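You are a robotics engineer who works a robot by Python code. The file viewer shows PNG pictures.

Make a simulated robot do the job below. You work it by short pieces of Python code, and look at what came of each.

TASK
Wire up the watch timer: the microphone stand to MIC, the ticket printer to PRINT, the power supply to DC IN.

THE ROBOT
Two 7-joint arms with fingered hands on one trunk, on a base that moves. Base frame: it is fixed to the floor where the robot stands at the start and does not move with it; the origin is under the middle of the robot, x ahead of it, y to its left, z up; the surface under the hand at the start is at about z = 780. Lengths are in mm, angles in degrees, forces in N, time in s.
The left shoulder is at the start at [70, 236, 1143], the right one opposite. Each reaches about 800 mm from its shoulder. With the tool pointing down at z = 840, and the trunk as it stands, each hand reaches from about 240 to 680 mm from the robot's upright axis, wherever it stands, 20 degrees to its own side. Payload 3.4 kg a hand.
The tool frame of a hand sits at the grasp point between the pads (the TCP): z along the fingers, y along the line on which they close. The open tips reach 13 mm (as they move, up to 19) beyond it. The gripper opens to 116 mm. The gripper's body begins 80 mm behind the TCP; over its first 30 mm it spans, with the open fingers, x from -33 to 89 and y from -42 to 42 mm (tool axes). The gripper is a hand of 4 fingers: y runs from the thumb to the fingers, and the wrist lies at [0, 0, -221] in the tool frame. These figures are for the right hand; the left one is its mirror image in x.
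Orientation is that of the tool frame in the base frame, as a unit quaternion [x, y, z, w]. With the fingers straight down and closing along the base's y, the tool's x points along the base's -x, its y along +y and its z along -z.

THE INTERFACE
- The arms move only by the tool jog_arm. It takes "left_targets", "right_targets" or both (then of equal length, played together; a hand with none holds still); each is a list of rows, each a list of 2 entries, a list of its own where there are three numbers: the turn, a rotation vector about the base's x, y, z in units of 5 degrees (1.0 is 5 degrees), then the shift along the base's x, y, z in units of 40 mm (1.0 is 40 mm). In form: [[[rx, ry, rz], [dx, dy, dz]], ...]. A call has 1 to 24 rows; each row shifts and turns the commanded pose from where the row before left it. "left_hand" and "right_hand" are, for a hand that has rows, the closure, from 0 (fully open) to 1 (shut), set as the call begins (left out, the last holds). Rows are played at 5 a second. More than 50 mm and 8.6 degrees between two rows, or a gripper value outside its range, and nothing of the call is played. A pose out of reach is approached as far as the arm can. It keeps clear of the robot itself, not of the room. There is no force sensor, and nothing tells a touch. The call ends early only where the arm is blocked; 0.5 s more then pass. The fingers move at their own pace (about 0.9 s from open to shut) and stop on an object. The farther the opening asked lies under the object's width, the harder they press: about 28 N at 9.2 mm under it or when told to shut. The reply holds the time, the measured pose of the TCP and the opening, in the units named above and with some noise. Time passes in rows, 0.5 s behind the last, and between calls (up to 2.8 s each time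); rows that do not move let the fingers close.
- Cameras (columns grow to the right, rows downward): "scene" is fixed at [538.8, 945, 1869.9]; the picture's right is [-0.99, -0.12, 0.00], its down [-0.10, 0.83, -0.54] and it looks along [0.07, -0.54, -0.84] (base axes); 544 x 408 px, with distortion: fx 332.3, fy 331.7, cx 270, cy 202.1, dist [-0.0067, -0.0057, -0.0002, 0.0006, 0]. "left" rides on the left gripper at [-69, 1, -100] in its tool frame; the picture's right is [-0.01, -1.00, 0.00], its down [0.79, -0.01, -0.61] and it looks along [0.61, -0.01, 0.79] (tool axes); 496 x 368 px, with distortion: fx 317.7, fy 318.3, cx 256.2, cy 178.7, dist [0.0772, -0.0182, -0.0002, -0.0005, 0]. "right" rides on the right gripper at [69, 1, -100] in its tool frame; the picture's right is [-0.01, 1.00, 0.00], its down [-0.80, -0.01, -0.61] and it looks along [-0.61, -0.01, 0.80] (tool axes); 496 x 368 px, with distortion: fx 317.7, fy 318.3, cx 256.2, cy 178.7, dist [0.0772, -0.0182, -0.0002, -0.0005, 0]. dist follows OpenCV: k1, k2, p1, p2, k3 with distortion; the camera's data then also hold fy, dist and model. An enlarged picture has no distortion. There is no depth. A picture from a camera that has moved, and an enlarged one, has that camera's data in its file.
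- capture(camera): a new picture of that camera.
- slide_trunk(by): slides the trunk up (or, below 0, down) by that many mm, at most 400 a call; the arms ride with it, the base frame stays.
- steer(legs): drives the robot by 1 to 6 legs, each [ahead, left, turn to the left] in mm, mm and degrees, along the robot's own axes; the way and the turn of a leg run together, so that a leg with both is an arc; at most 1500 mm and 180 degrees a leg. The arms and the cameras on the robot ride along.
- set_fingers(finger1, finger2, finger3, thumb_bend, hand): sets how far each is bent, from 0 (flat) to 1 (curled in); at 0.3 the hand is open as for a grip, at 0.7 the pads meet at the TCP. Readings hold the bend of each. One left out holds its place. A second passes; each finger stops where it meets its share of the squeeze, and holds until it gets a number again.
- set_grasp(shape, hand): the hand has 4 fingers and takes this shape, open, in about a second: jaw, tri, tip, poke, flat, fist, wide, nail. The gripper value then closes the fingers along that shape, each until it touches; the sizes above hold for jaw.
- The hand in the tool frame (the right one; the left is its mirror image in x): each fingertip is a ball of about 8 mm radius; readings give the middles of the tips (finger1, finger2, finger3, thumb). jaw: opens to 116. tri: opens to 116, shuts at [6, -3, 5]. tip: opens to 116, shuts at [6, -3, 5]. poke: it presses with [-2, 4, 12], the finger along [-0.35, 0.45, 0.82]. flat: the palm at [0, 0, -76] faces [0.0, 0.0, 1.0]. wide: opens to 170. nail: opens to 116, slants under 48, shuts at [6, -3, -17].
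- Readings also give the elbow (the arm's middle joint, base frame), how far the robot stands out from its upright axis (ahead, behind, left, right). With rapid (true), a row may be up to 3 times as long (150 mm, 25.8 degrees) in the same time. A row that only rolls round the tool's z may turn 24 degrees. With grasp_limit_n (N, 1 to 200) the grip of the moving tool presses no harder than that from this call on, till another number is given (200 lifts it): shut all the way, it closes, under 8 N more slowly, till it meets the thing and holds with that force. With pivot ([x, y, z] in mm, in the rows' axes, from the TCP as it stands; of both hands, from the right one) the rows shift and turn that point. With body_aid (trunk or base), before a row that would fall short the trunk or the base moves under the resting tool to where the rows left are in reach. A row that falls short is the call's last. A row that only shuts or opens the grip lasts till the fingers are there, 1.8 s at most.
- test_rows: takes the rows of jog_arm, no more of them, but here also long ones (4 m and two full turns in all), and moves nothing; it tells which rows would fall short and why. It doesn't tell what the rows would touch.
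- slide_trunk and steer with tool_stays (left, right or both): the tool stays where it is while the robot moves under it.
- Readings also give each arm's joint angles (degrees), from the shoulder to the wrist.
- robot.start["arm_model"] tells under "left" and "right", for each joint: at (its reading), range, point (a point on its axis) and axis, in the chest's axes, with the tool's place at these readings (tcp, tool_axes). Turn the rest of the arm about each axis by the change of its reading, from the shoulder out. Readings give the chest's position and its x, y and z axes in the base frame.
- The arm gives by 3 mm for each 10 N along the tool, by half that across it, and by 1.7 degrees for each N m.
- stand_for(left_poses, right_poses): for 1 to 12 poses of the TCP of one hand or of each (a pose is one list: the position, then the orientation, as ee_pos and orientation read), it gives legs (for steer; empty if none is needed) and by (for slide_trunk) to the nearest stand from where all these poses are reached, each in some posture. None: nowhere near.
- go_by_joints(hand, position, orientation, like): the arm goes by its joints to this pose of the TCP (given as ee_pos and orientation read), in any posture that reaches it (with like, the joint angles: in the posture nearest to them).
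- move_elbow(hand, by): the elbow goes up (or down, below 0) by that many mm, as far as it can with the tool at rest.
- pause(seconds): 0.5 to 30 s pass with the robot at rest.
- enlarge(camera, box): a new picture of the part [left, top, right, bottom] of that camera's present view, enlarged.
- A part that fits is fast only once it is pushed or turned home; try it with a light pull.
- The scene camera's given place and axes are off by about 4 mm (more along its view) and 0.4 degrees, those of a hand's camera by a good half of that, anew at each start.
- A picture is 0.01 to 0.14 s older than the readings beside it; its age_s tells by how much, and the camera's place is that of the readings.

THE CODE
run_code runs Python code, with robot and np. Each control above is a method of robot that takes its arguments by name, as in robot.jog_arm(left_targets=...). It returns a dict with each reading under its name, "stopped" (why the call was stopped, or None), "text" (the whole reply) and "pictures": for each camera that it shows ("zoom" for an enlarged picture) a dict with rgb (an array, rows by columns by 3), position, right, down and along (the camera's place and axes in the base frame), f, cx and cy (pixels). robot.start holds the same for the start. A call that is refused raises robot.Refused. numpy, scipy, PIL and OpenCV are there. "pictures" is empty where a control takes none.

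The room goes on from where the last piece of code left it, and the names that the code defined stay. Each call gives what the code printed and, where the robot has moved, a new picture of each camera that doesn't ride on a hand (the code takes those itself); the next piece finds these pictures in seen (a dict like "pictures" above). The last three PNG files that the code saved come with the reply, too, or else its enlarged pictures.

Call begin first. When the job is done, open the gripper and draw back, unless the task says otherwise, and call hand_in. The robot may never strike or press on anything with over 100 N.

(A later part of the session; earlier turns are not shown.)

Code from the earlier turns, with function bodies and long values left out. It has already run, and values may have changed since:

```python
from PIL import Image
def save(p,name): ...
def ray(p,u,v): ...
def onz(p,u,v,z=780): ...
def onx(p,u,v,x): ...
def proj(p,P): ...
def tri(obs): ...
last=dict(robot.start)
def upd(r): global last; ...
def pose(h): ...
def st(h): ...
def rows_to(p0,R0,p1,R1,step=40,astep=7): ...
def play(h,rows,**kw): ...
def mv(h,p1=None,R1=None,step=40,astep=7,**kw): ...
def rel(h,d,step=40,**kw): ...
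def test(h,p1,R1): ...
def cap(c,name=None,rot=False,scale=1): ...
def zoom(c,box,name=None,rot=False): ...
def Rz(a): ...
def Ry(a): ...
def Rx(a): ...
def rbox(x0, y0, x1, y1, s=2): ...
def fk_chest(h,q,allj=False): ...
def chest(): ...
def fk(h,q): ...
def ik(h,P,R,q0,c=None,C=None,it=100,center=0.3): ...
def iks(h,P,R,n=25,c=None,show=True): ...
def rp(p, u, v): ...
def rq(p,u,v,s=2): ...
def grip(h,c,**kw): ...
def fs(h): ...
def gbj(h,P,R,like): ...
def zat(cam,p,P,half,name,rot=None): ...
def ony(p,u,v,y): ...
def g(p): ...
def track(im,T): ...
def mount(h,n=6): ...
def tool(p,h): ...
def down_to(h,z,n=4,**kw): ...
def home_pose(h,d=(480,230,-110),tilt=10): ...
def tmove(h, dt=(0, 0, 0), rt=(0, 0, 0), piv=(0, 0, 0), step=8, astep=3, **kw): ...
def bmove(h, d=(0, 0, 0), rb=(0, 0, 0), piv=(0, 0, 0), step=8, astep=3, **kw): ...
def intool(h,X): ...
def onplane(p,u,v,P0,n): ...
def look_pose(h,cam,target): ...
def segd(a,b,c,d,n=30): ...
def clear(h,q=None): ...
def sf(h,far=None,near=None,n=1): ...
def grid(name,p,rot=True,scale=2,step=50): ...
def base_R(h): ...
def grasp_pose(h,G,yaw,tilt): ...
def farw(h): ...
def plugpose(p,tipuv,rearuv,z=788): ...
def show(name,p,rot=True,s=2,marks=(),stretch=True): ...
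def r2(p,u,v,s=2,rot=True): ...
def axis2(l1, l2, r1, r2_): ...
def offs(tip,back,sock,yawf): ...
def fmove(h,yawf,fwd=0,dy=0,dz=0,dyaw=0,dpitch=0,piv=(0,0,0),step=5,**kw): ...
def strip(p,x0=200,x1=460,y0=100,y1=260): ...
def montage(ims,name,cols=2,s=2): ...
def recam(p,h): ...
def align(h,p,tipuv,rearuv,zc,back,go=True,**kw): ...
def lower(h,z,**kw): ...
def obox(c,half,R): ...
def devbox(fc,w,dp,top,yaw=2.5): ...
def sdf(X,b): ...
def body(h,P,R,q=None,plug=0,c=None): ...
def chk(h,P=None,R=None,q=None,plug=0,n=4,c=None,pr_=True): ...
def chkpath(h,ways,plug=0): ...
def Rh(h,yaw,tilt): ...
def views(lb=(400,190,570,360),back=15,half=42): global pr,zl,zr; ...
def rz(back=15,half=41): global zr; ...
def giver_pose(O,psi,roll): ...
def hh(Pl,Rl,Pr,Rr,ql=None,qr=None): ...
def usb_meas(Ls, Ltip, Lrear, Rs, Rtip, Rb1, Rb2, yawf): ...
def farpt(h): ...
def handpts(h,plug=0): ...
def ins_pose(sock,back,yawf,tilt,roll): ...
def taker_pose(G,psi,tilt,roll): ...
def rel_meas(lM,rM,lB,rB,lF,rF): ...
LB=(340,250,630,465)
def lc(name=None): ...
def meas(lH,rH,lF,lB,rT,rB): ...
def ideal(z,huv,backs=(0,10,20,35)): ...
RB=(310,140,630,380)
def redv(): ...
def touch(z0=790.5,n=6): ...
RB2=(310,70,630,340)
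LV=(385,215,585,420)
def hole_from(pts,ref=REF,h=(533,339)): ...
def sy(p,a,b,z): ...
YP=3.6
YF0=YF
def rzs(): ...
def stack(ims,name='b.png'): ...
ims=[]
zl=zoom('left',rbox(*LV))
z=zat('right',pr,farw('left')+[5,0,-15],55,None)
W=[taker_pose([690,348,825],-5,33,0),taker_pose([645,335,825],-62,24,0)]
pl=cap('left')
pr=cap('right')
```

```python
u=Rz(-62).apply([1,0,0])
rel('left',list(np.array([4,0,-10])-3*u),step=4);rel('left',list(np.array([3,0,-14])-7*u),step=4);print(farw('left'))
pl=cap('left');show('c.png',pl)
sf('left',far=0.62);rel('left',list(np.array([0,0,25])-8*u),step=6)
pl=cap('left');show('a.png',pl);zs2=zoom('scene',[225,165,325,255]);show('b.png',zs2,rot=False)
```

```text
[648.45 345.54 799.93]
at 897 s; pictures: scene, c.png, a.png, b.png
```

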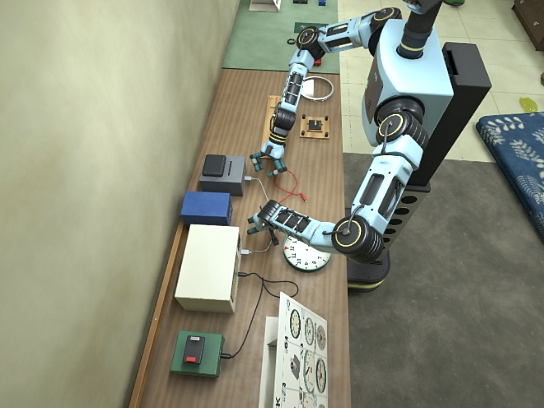

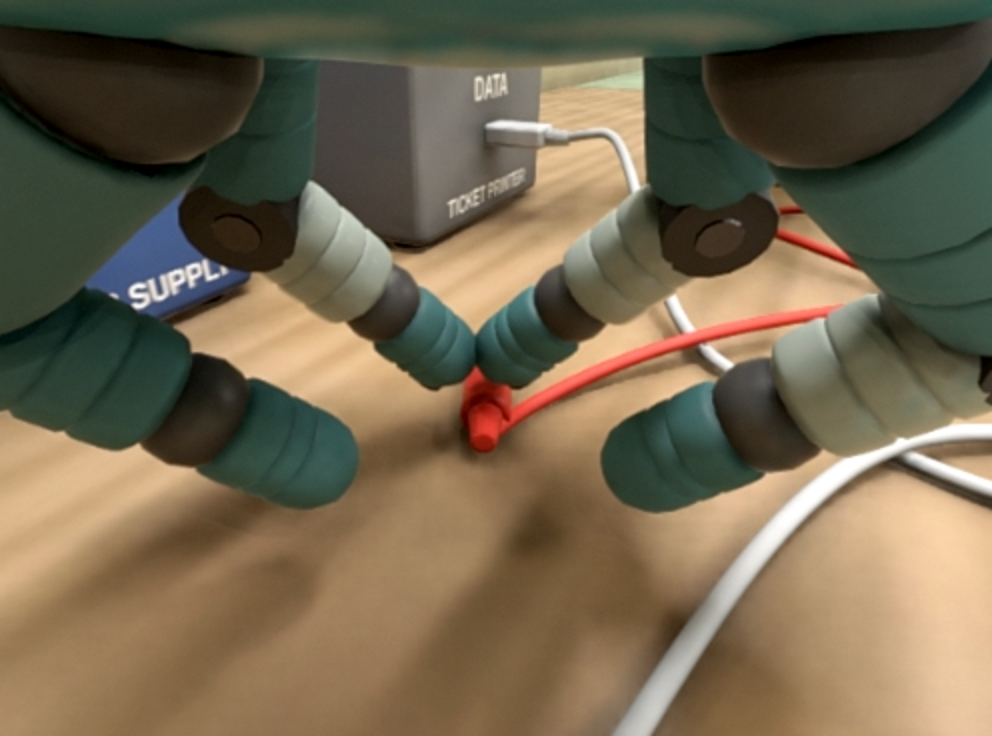

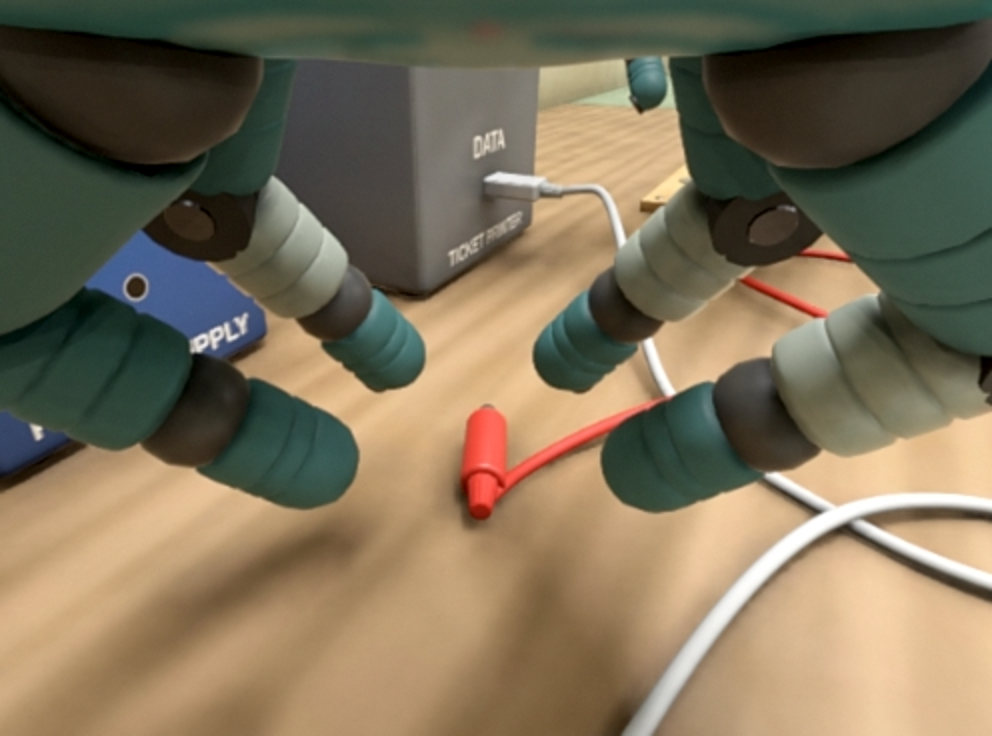

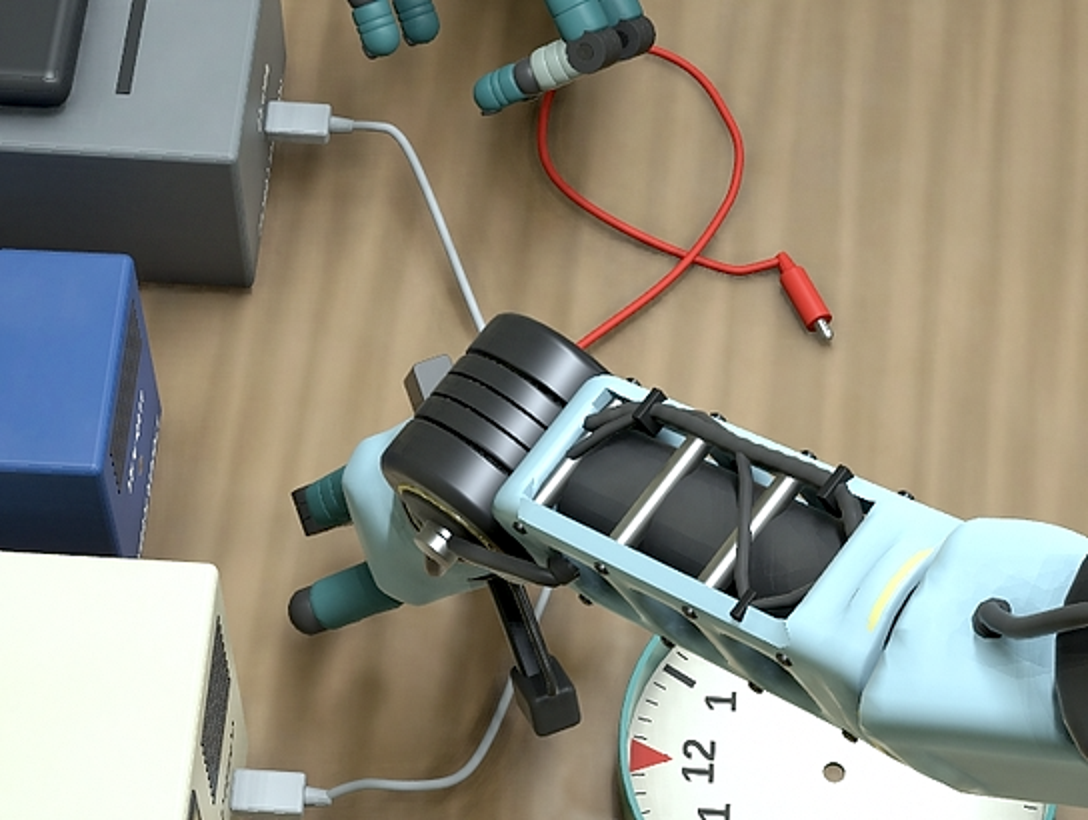

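```python
YF=YF0
a=onz(*r2(pl,487,423),787);b=onz(*r2(pl,483,480),787);print(a,b,np.linalg.norm(a-b));u=(a-b)/np.linalg.norm(a-b);PSI=np.degrees(np.arctan2(u[1],u[0]));print(PSI)
Pl_,Rl_=taker_pose(a-75*u+[0,0,82],PSI,27,0);chk('left',Pl_,Rl_);test('left',Pl_,Rl_)
Pg,Rg=grasp_pose('right',a-7*u+[0,0,22],PSI+180,0);test('right',Pg,Rg);chk('right',Pg,Rg);chk('right',Pg-[0,0,20],Rg);chk('right',Pg+[0,0,60],Rg);hh(Pl_,Rl_,Pg,Rg)
chkpath('right',[pose('right'),(Pg+[-25,-30,70],Rg),(Pg,Rg)])
```

```text
[658.4  323.56 787.  ] [647.28 347.13 787.  ] 26.059042034773707
-64.74079452385723
[(21, 'timer', 'npip'), (25, 'timer', 'fpip'), (38, 'timer', 'fprox'), (39, 'timer', 'ndip')]
every row is in reach
left fingertips at the last pose, as now bent (base frame): [[584.0, 419.0, 869.0], [609.0, 384.0, 870.0], [644.0, 401.0, 870.0], [633.0, 442.0, 869.0]]
right hand would fall short: row 3, 4 (row 3: the arm is stretched; short by 8.0 mm and 3.0 degrees; no clear posture reaches the last pose from here; it does with the base 71.0 mm ahead and 71.0 to the left and the trunk moved by -150.0; with body_aid the robot looks for a place from which the rows are in reach)
right fingertips at the last pose, as now bent (base frame): [[649.0, 282.0, 807.0], [632.0, 317.0, 807.0], [681.0, 340.0, 806.0], [697.0, 305.0, 807.0]]
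[(9, 'printer', 'cam'), (28, 'psu', 'npip'), (41, 'psu', 'nprox'), (43, 'psu', 'fpip')]
[(9, 'printer', 'cam'), (28, 'psu', 'npip'), (41, 'psu', 'nprox'), (43, 'psu', 'fpip')]
[(28, 'psu', 'npip'), (43, 'psu', 'fpip'), (44, 'psu', 'nprox'), (53, 'psu', 'ndip')]
[(36.3, 'ftip', 'box'), (39.3, 'fdip', 'box'), (46.1, 'ftip', 'palm'), (48.0, 'ftip', 'fbase'), (50.0, 'fdip', 'palm')]
[639. 283. 862.] [(17, 'printer', 'npip'), (21, 'printer', 'fpip'), (37, 'printer', 'nprox'), (40, 'printer', 'fdip')]
[664. 313. 792.] [(9, 'printer', 'cam'), (28, 'psu', 'npip'), (41, 'psu', 'nprox'), (43, 'psu', 'fpip')]
at 897 s; pictures: scene
```

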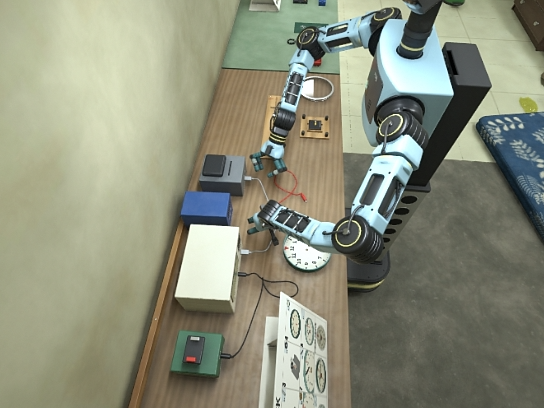

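```python
Pl_,Rl_=taker_pose(a-75*u+[-8,-4,82],PSI,27,0);mv('left',Pl_,Rl_,12,4)
rel('right',[-25,0,45],step=15)
upd(robot.steer(legs=[[16,115,0]],tool_stays='both'));print(last['stopped'],last['robot x, y, heading'])
upd(robot.slide_trunk(by=-35,tool_stays='both'));print(last['stopped']);st('left');st('right')
Pg,Rg=grasp_pose('right',a-7*u+[0,0,22],PSI+174,0);test('right',Pg,Rg);chk('right',Pg-[0,0,20],Rg);hh(*pose('left'),Pg,Rg,last['left_joint angles'])
chkpath('right',[pose('right'),(Pg+[-25,-30,70],Rg),(Pg,Rg)]);hh(*pose('left'),Pg+[-25,-30,70],Rg,last['left_joint angles'])
```

```text
None [234.4, 226.4, -0.2]
None
left t 904.8 pos [609.7 403.5 866.7] x [ 0.38 -0.81  0.45] y [-0.9  -0.43 -0.  ] z [ 0.2  -0.4  -0.89] gap 39.8 
  J [43.3, 71.9, -77.8, 124.1, 64.6, -45.2, -102.0] elbow [382.3, 713.4, 1172.0] base [234.4, 226.3, -0.2] chestz 1250.4
right t 904.8 pos [629.3 177.7 908.4] x [-0.34 -0.7  -0.62] y [-0.9   0.44 -0.01] z [ 0.28  0.56 -0.78] gap 43.8 
  J [75.8, 53.7, -109.7, 124.6, 48.7, -33.2, -67.3] elbow [478.6, -215.2, 1193.8] base [234.4, 226.3, -0.2] chestz 1250.4
every row is in reach
right fingertips at the last pose, as now bent (base frame): [[643.0, 286.0, 805.0], [630.0, 321.0, 805.0], [681.0, 339.0, 804.0], [694.0, 303.0, 805.0]]
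[(18, 'printer', 'cam'), (30, 'psu', 'npip'), (41, 'psu', 'fpip'), (43, 'psu', 'nprox')]
[(33.8, 'ftip', 'box'), (34.1, 'fdip', 'box'), (39.4, 'ftip', 'palm'), (42.1, 'ftip', 'fbase'), (45.4, 'fpip', 'box')]
[637. 282. 862.] [(29, 'printer', 'npip'), (44, 'printer', 'fpip'), (48, 'printer', 'nprox'), (49, 'printer', 'ndip')]
[662. 312. 792.] [(18, 'printer', 'cam'), (30, 'psu', 'npip'), (41, 'printer', 'npip'), (41, 'psu', 'fpip')]
[(67.0, 'ftip', 'ftip'), (69.6, 'box', 'box'), (70.0, 'ftip', 'fdip'), (71.2, 'fdip', 'ftip'), (72.0, 'fdip', 'fdip')]
at 905 s; pictures: scene
```

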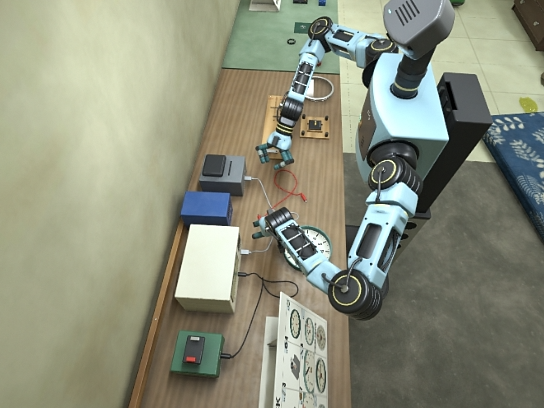

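```python
mv('right',Pg+[-25,-30,70],Rg,20,6,right_hand=0.8);mv('right',Pg,Rg,10,5);st('right')
pr=cap('right');show('a.png',pr);pl=cap('left');show('b.png',pl)
```

```text
right t 909.6 pos [661.2 311.7 793. ] x [ 0.33 -0.94 -0.  ] y [-0.94 -0.33  0.  ] z [-0. -0. -1.] gap 22.5 
  J [72.9, -10.3, -115.8, 57.6, 87.0, -62.2, -126.7] elbow [551.2, 64.5, 1157.2] base [234.4, 226.3, -0.2] chestz 1247.5
at 910 s; pictures: scene, a.png, b.png
```

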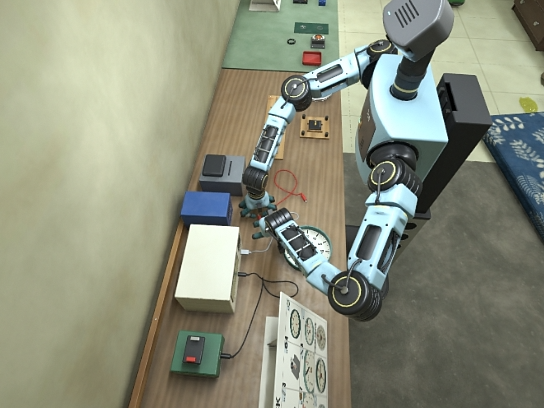

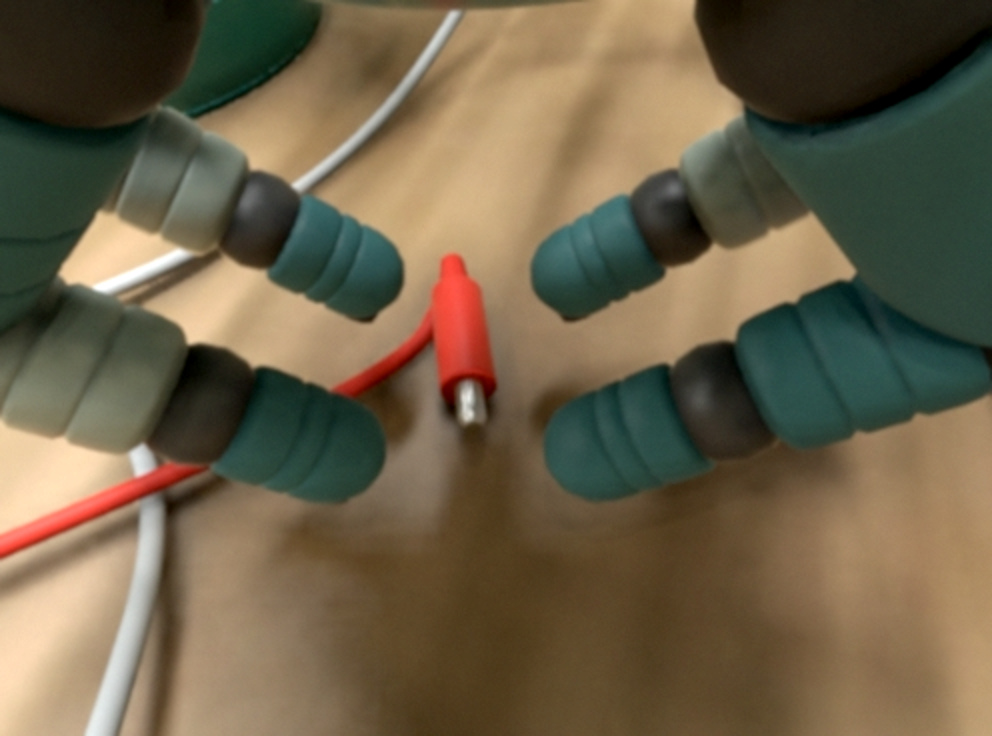

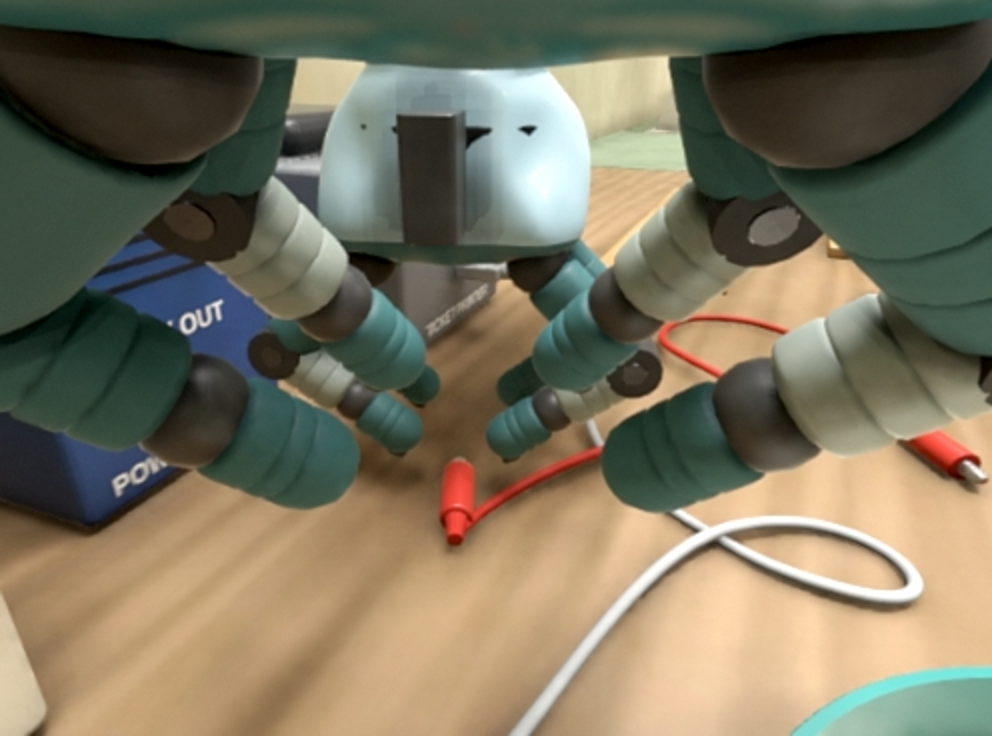

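```python
q=recam(pr,'right');f_=onz(*r2(q,469,388),787);b_=onz(*r2(q,456,290),787);print(f_,b_,np.linalg.norm(f_-b_))
u=(f_-b_)/np.linalg.norm(f_-b_);PSI=np.degrees(np.arctan2(u[1],u[0]));G=f_-5.5*u;e=G-farw('right');e[2]=0;print(PSI,e)
bmove('right',e,[0,0,3],farpt('right'),right_hand=0.84);rel('right',[0,0,794-farw('right')[2]],step=6);fs('right');chk('right')
zr=zoom('right',rbox(*RB));show('b.png',zr);pl=cap('left');zl=zat('left',pl,G,45,None);show('a.png',zl);print(farw('right'))
```

```text
[658.28 320.6  787.  ] [645.95 346.54 787.  ] 28.719036750303548
-64.583933612294 [ 0.93 -4.09  0.  ]
right nail gap 18.5 bend [0.69, 0.69, 0.69, 0.48] tips [[18.8, 17.3, -17.0], [-19.5, 17.4, -16.9], [-19.3, -17.2, -15.7], [18.7, -18.2, -17.1]]
[(13, 'printer', 'cam'), (29, 'psu', 'npip'), (41, 'psu', 'fpip'), (42, 'psu', 'nprox')]
[656.03 327.11 792.99]
at 912 s; pictures: scene, b.png, a.png
```

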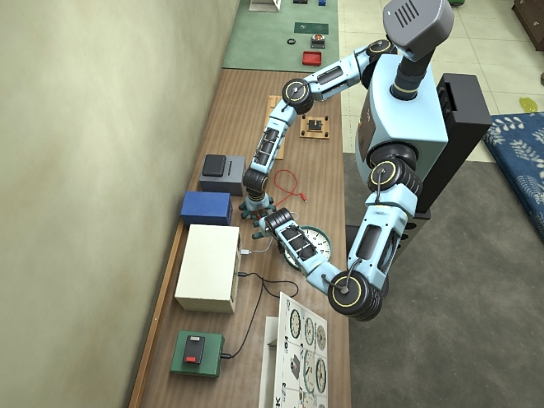

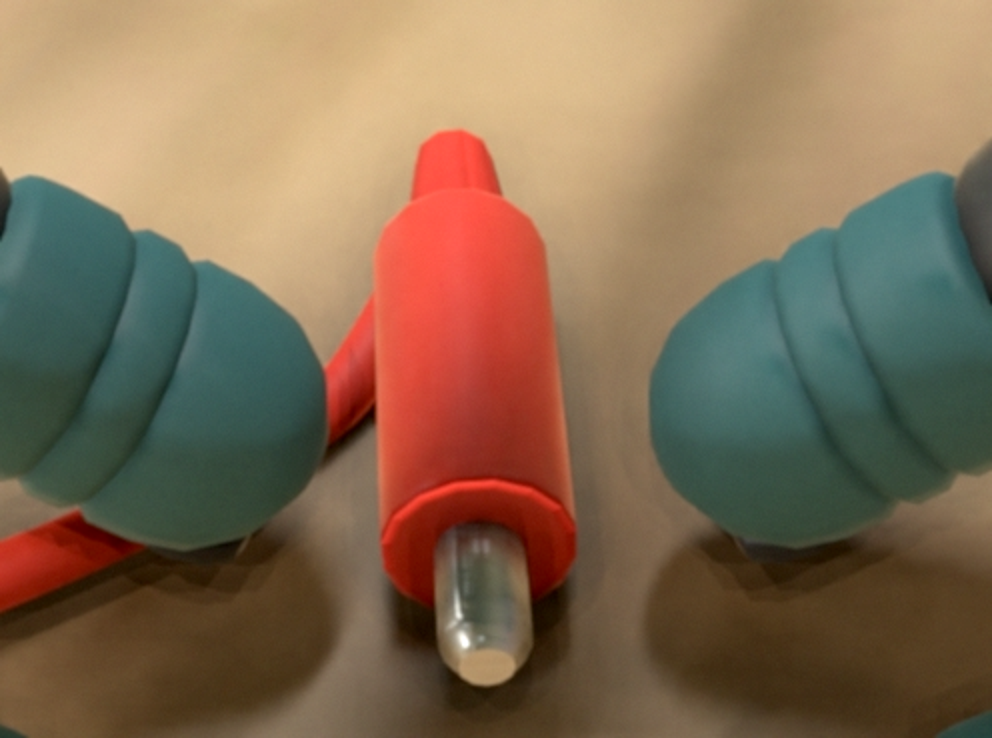

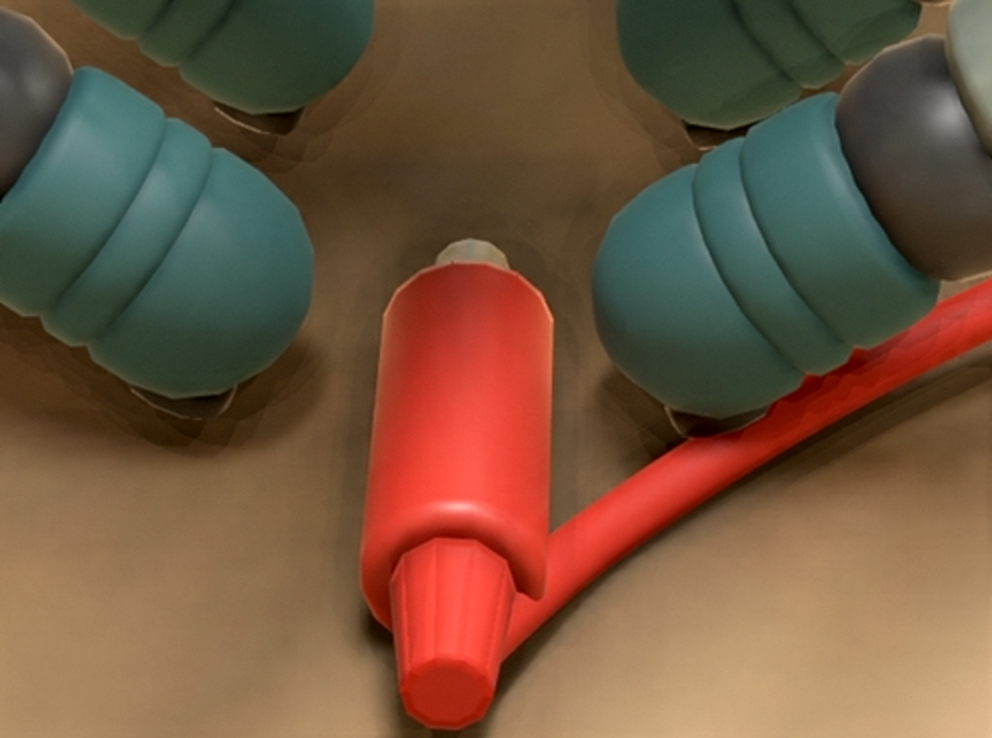

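```python
lat=np.array([-u[1],u[0],0])
rel('right',list(-0.8*lat+[0,0,-2.2]),step=3)
def tdown(n=4):
    ims=[]
    for k in range(n):
        t0=[list(t) for t in last['right_fingertips']];rel('right',[0,0,-0.9],step=3);t1=last['right_fingertips']
        ch=sum(a!=b for a,b in zip(t0,t1));v=redv();print(round(farw('right')[2],1),ch,np.round(v,1))
        if ch>=2:break
print(farw('right'),redv());tdown(3)
zl=zat('left',pl,G,45,None);show('a.png',zl)
```

```text
[656.13 326.11 791.19] (np.float64(181.86294515206654), np.int64(276))
790.8 1 [181.3 275. ]
790.4 0 [172.2 269. ]
790.1 0 [163.8 236. ]
at 914 s; pictures: scene, a.png
```

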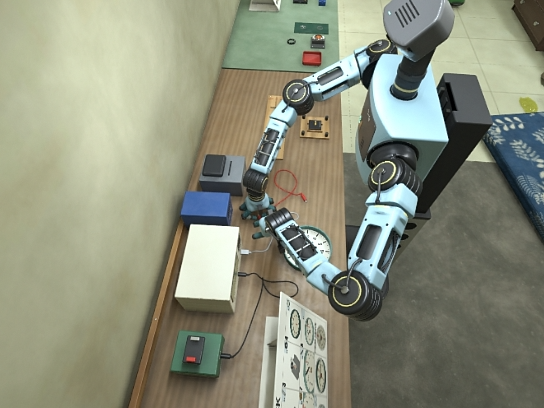

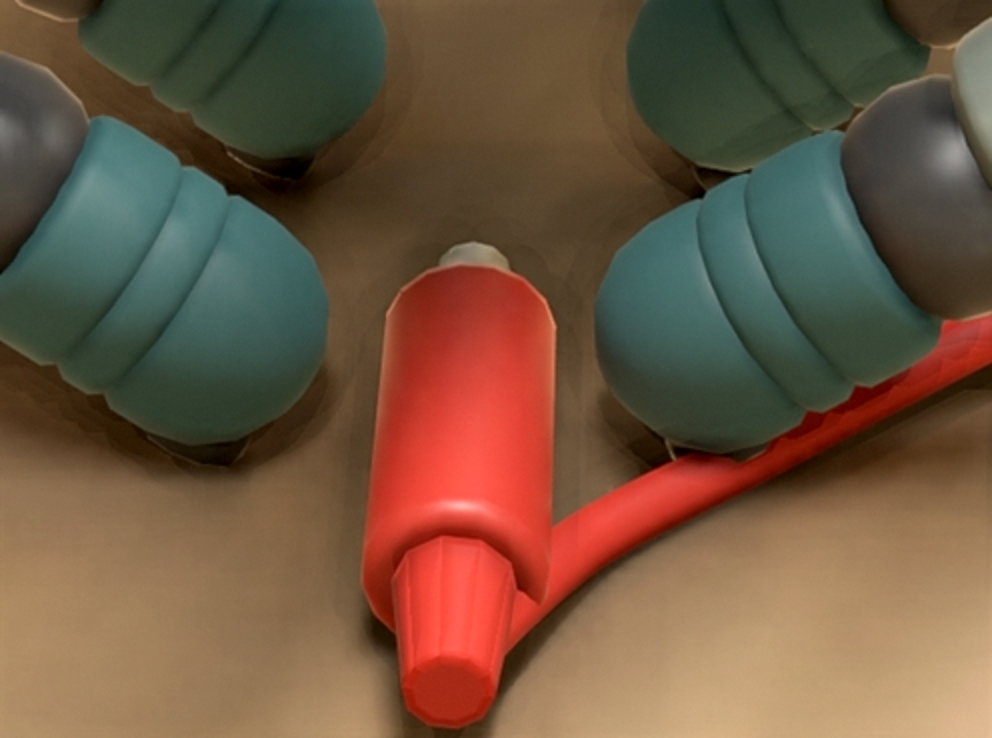

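```python
rel('right',[0,0,-0.9],step=3);fs('right');print(farw('right'))
zl=zat('left',pl,G,45,None);show('c.png',zl)
grip('right',1.0,grasp_limit_n=3.5);fs('right')
rel('right',[0,0,14],step=7);fs('right');print(farw('right'))
zl=zat('left',pl,G+[0,0,8],50,None);show('a.png',zl);zr=zoom('right',rbox(*RB2));show('b.png',zr)
```

```text
right nail gap 18.6 bend [0.69, 0.7, 0.69, 0.48] tips [[18.8, 17.3, -17.0], [-18.8, 16.5, -17.7], [-19.3, -17.2, -15.7], [18.7, -18.2, -17.1]]
[655.04 324.04 790.06]
right nail gap 0.1 bend [0.75, 0.7, 0.73, 0.58] tips [[18.8, 7.6, -16.4], [-19.1, 16.0, -17.8], [-19.0, -11.8, -17.3], [19.7, -5.4, -16.8]]
right nail gap 0.1 bend [0.75, 0.71, 0.75, 0.58] tips [[18.8, 7.6, -16.4], [-19.0, 15.1, -18.7], [-19.5, -7.9, -18.1], [18.8, -4.6, -15.8]]
[654.78 326.29 801.59]
at 917 s; pictures: scene, c.png, a.png, b.png
```

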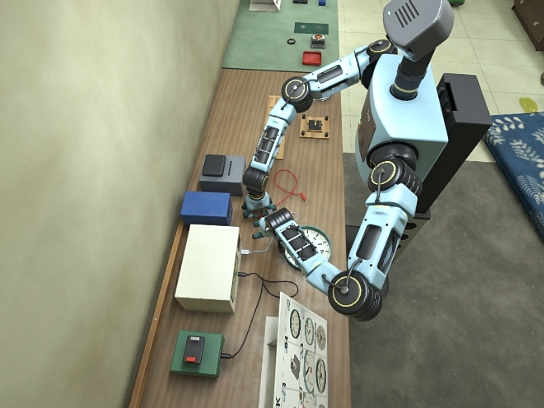

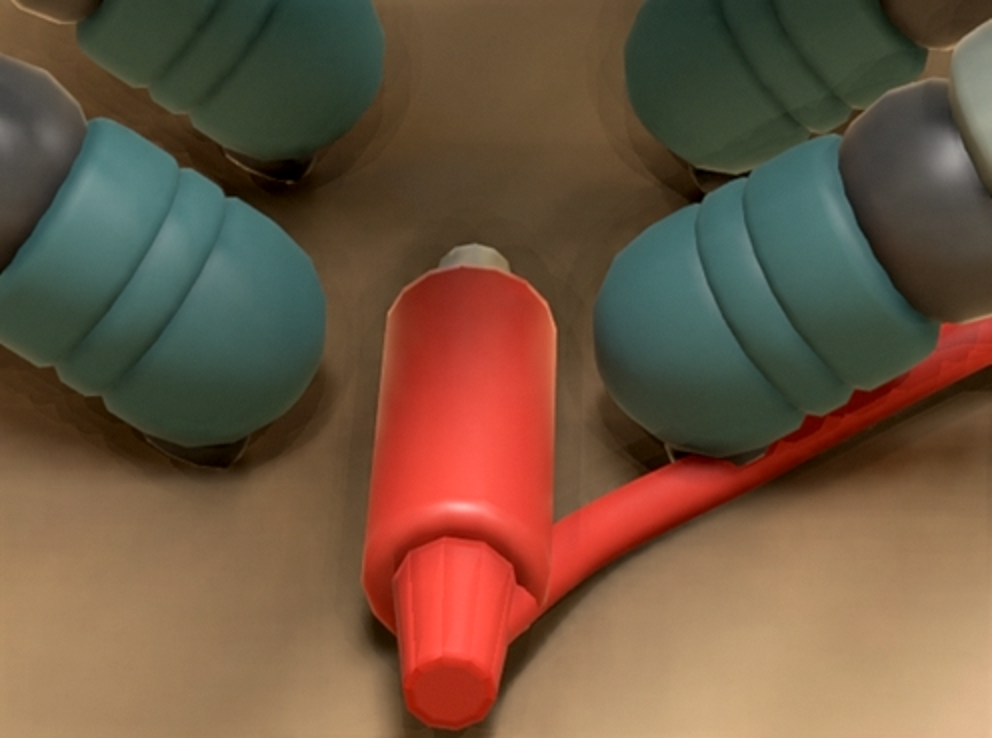

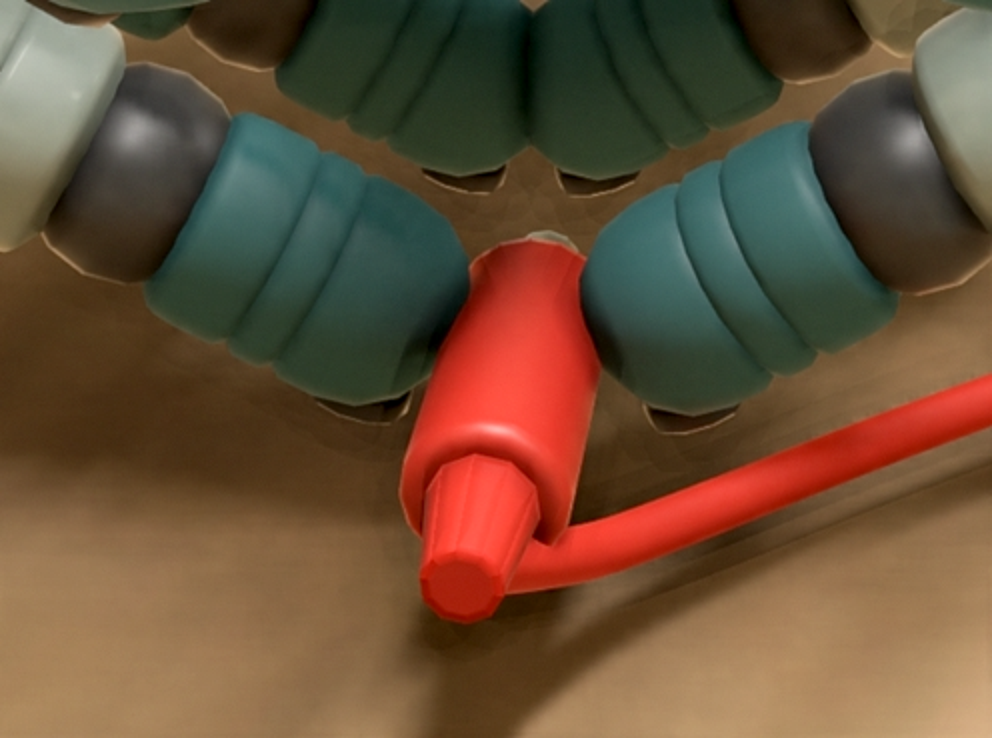

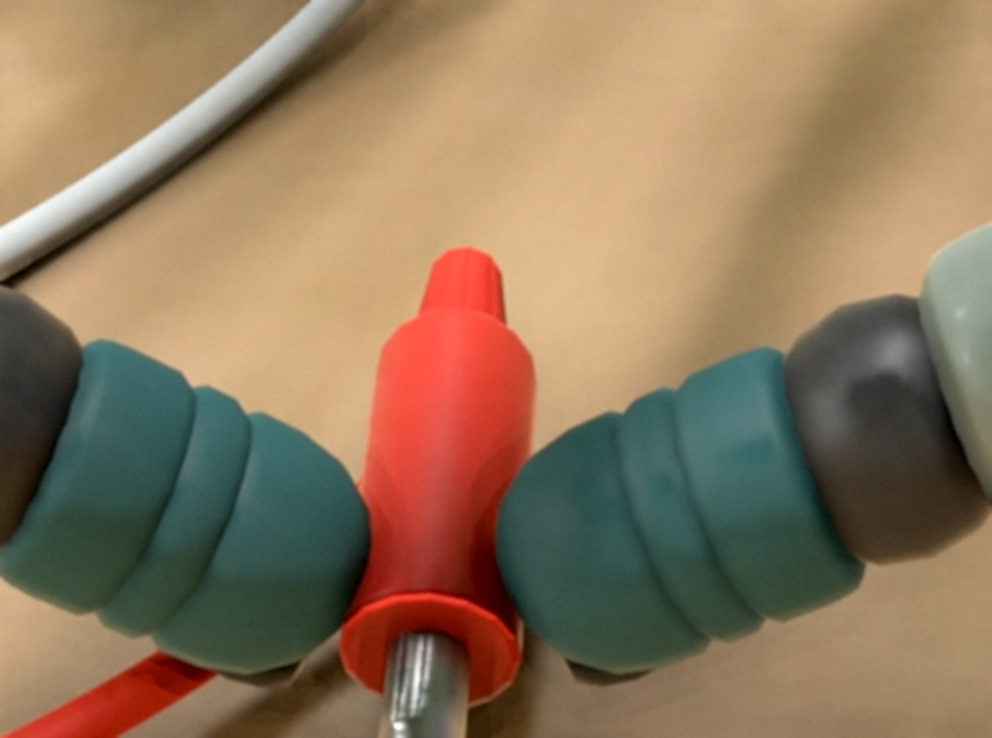

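```python
rel('right',[-6,-2,66],step=8);fs('right');print(farw('right'),farw('left'))
pl=cap('left');show('a.png',pl);zr=zoom('right',rbox(*RB2));show('b.png',zr);zl=zoom('left',rbox(340,200,630,415));show('c.png',zl)
```

```text
right nail gap 0.1 bend [0.75, 0.71, 0.75, 0.58] tips [[18.8, 7.6, -16.4], [-19.0, 15.1, -18.7], [-19.5, -7.9, -18.1], [18.8, -4.6, -15.8]]
[649.68 325.19 866.29] [617.47 387.07 870.51]
at 920 s; pictures: scene, a.png, b.png, c.png
```

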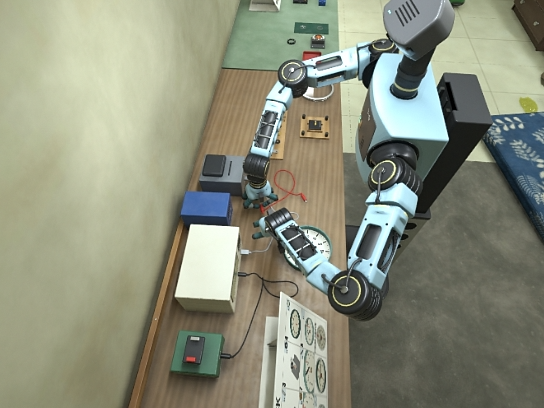

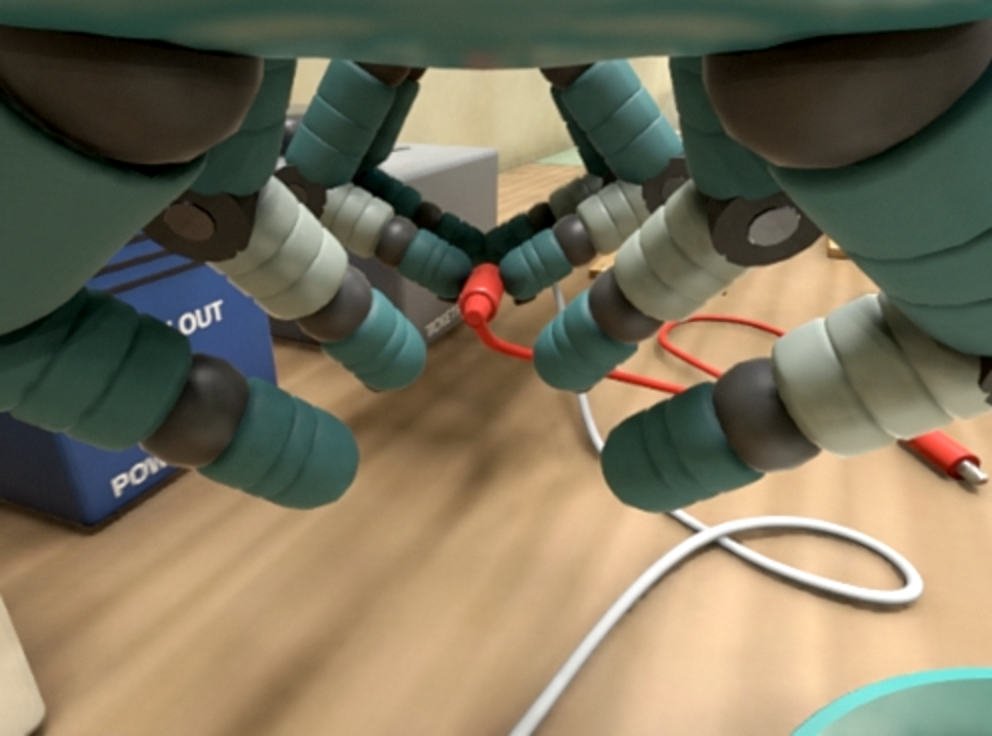

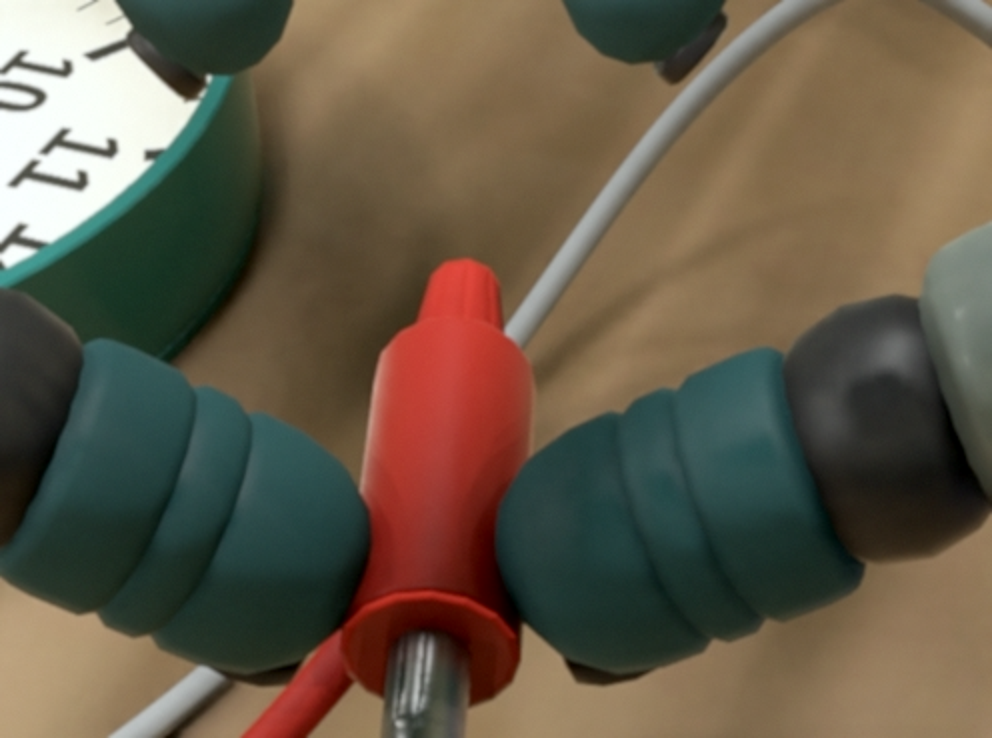

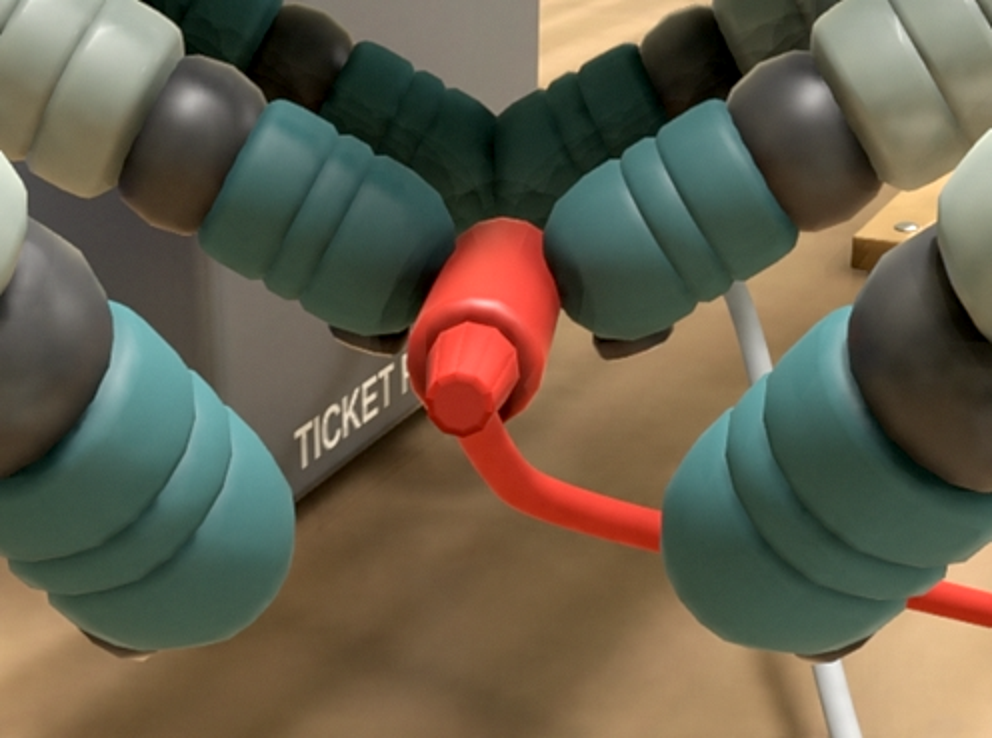

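```python
M,B,F,d,e=rel_meas((478,531),(428,-22),(476,364),(453,374),(502,280),(432,655))
psi=np.degrees(np.arctan2(d[1],d[0]));y_=-pose('left')[1].apply([0,1,0]);hy=np.degrees(np.arctan2(y_[1],y_[0]))-90;print(psi,hy)
Tg=B-5.0*d+[0,0,0.5];dd=Tg-M;print(dd)
P,R=pose('left');Rn=Rz(psi-hy)*R;Pn=P+dd+R.apply(farpt('left'))-Rn.apply(farpt('left'));hh(Pn,Rn,*pose('right'));chk('left',Pn,Rn)
bmove('left',dd,[0,0,psi-hy],farpt('left'),step=7,astep=2.5,grasp_limit_n=7)
zl=zoom('left',rbox(*LB));zr=zoom('right',rbox(*RB2));show('a.png',zl);show('b.png',zr)
```

```text
M [617.49 387.1  869.52] [1.67, 1.67] B [638.34 343.67 863.44] [1.87, 1.87] F [648.06 317.46 862.09] [2.04, 2.04] len 28.0 yaw -69.7 pitch -2.8
M is -48.2 ahead of rear; axis - M (base) [ 4.12  1.72 -3.75] tool [-1.51 -4.45  3.44]
-69.65297053347541 -64.62113217078262
[ 19.12 -38.74  -5.33]
[(8.0, 'ftip', 'ftip'), (11.4, 'box', 'box'), (13.7, 'fdip', 'fdip'), (14.6, 'ftip', 'fdip'), (18.3, 'fpip', 'fprox')]
[(19, 'timer', 'npip'), (34, 'timer', 'nprox'), (42, 'timer', 'ndip'), (48, 'timer', 'palm')]
at 921 s; pictures: scene, a.png, b.png
```

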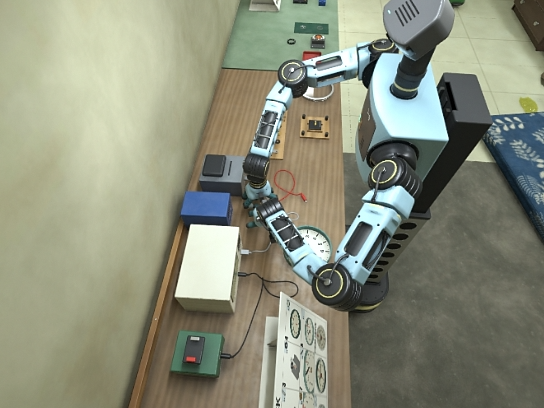

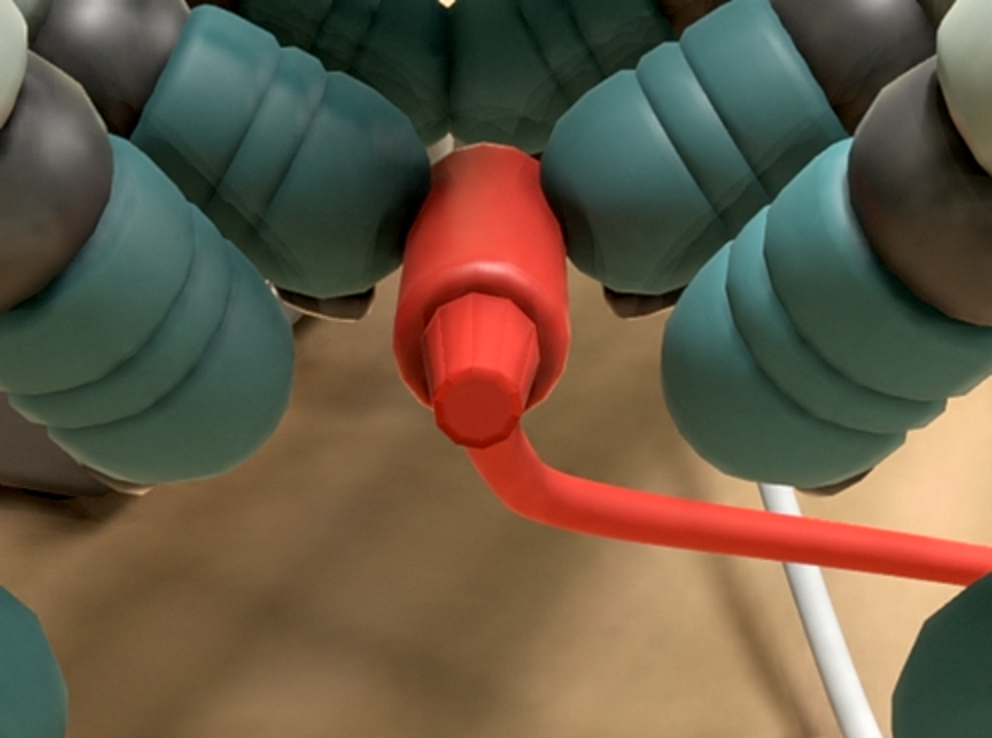

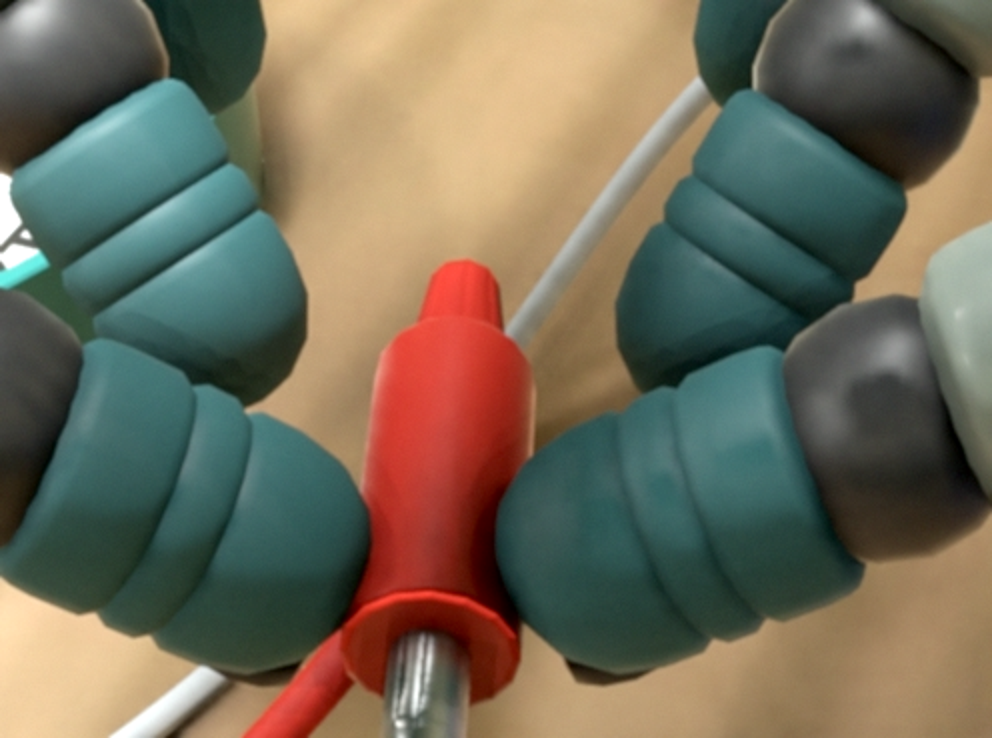

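```python
M,B,F,d,e=rel_meas((478,362),(461,312),(482,345),(453,374),(486,217),(432,655))
dd=B-2.8*d+[0,0,-0.1]-M;print(dd)
rel('left',list(dd),step=4)
zl=zoom('left',rbox(*LB));zr=zoom('right',rbox(*RB2));show('a.png',zl);show('b.png',zr)
```

```text
M [635.96 349.46 864.1 ] [1.13, 1.13] B [637.71 343.84 862.74] [1.21, 1.21] F [647.27 317.43 861.37] [1.17, 1.17] len 28.1 yaw -70.1 pitch -2.8
M is -5.9 ahead of rear; axis - M (base) [-0.28 -0.04 -1.07] tool [-0.53  0.27  0.93]
[ 0.79 -2.99 -1.32]
at 922 s; pictures: scene, a.png, b.png
```

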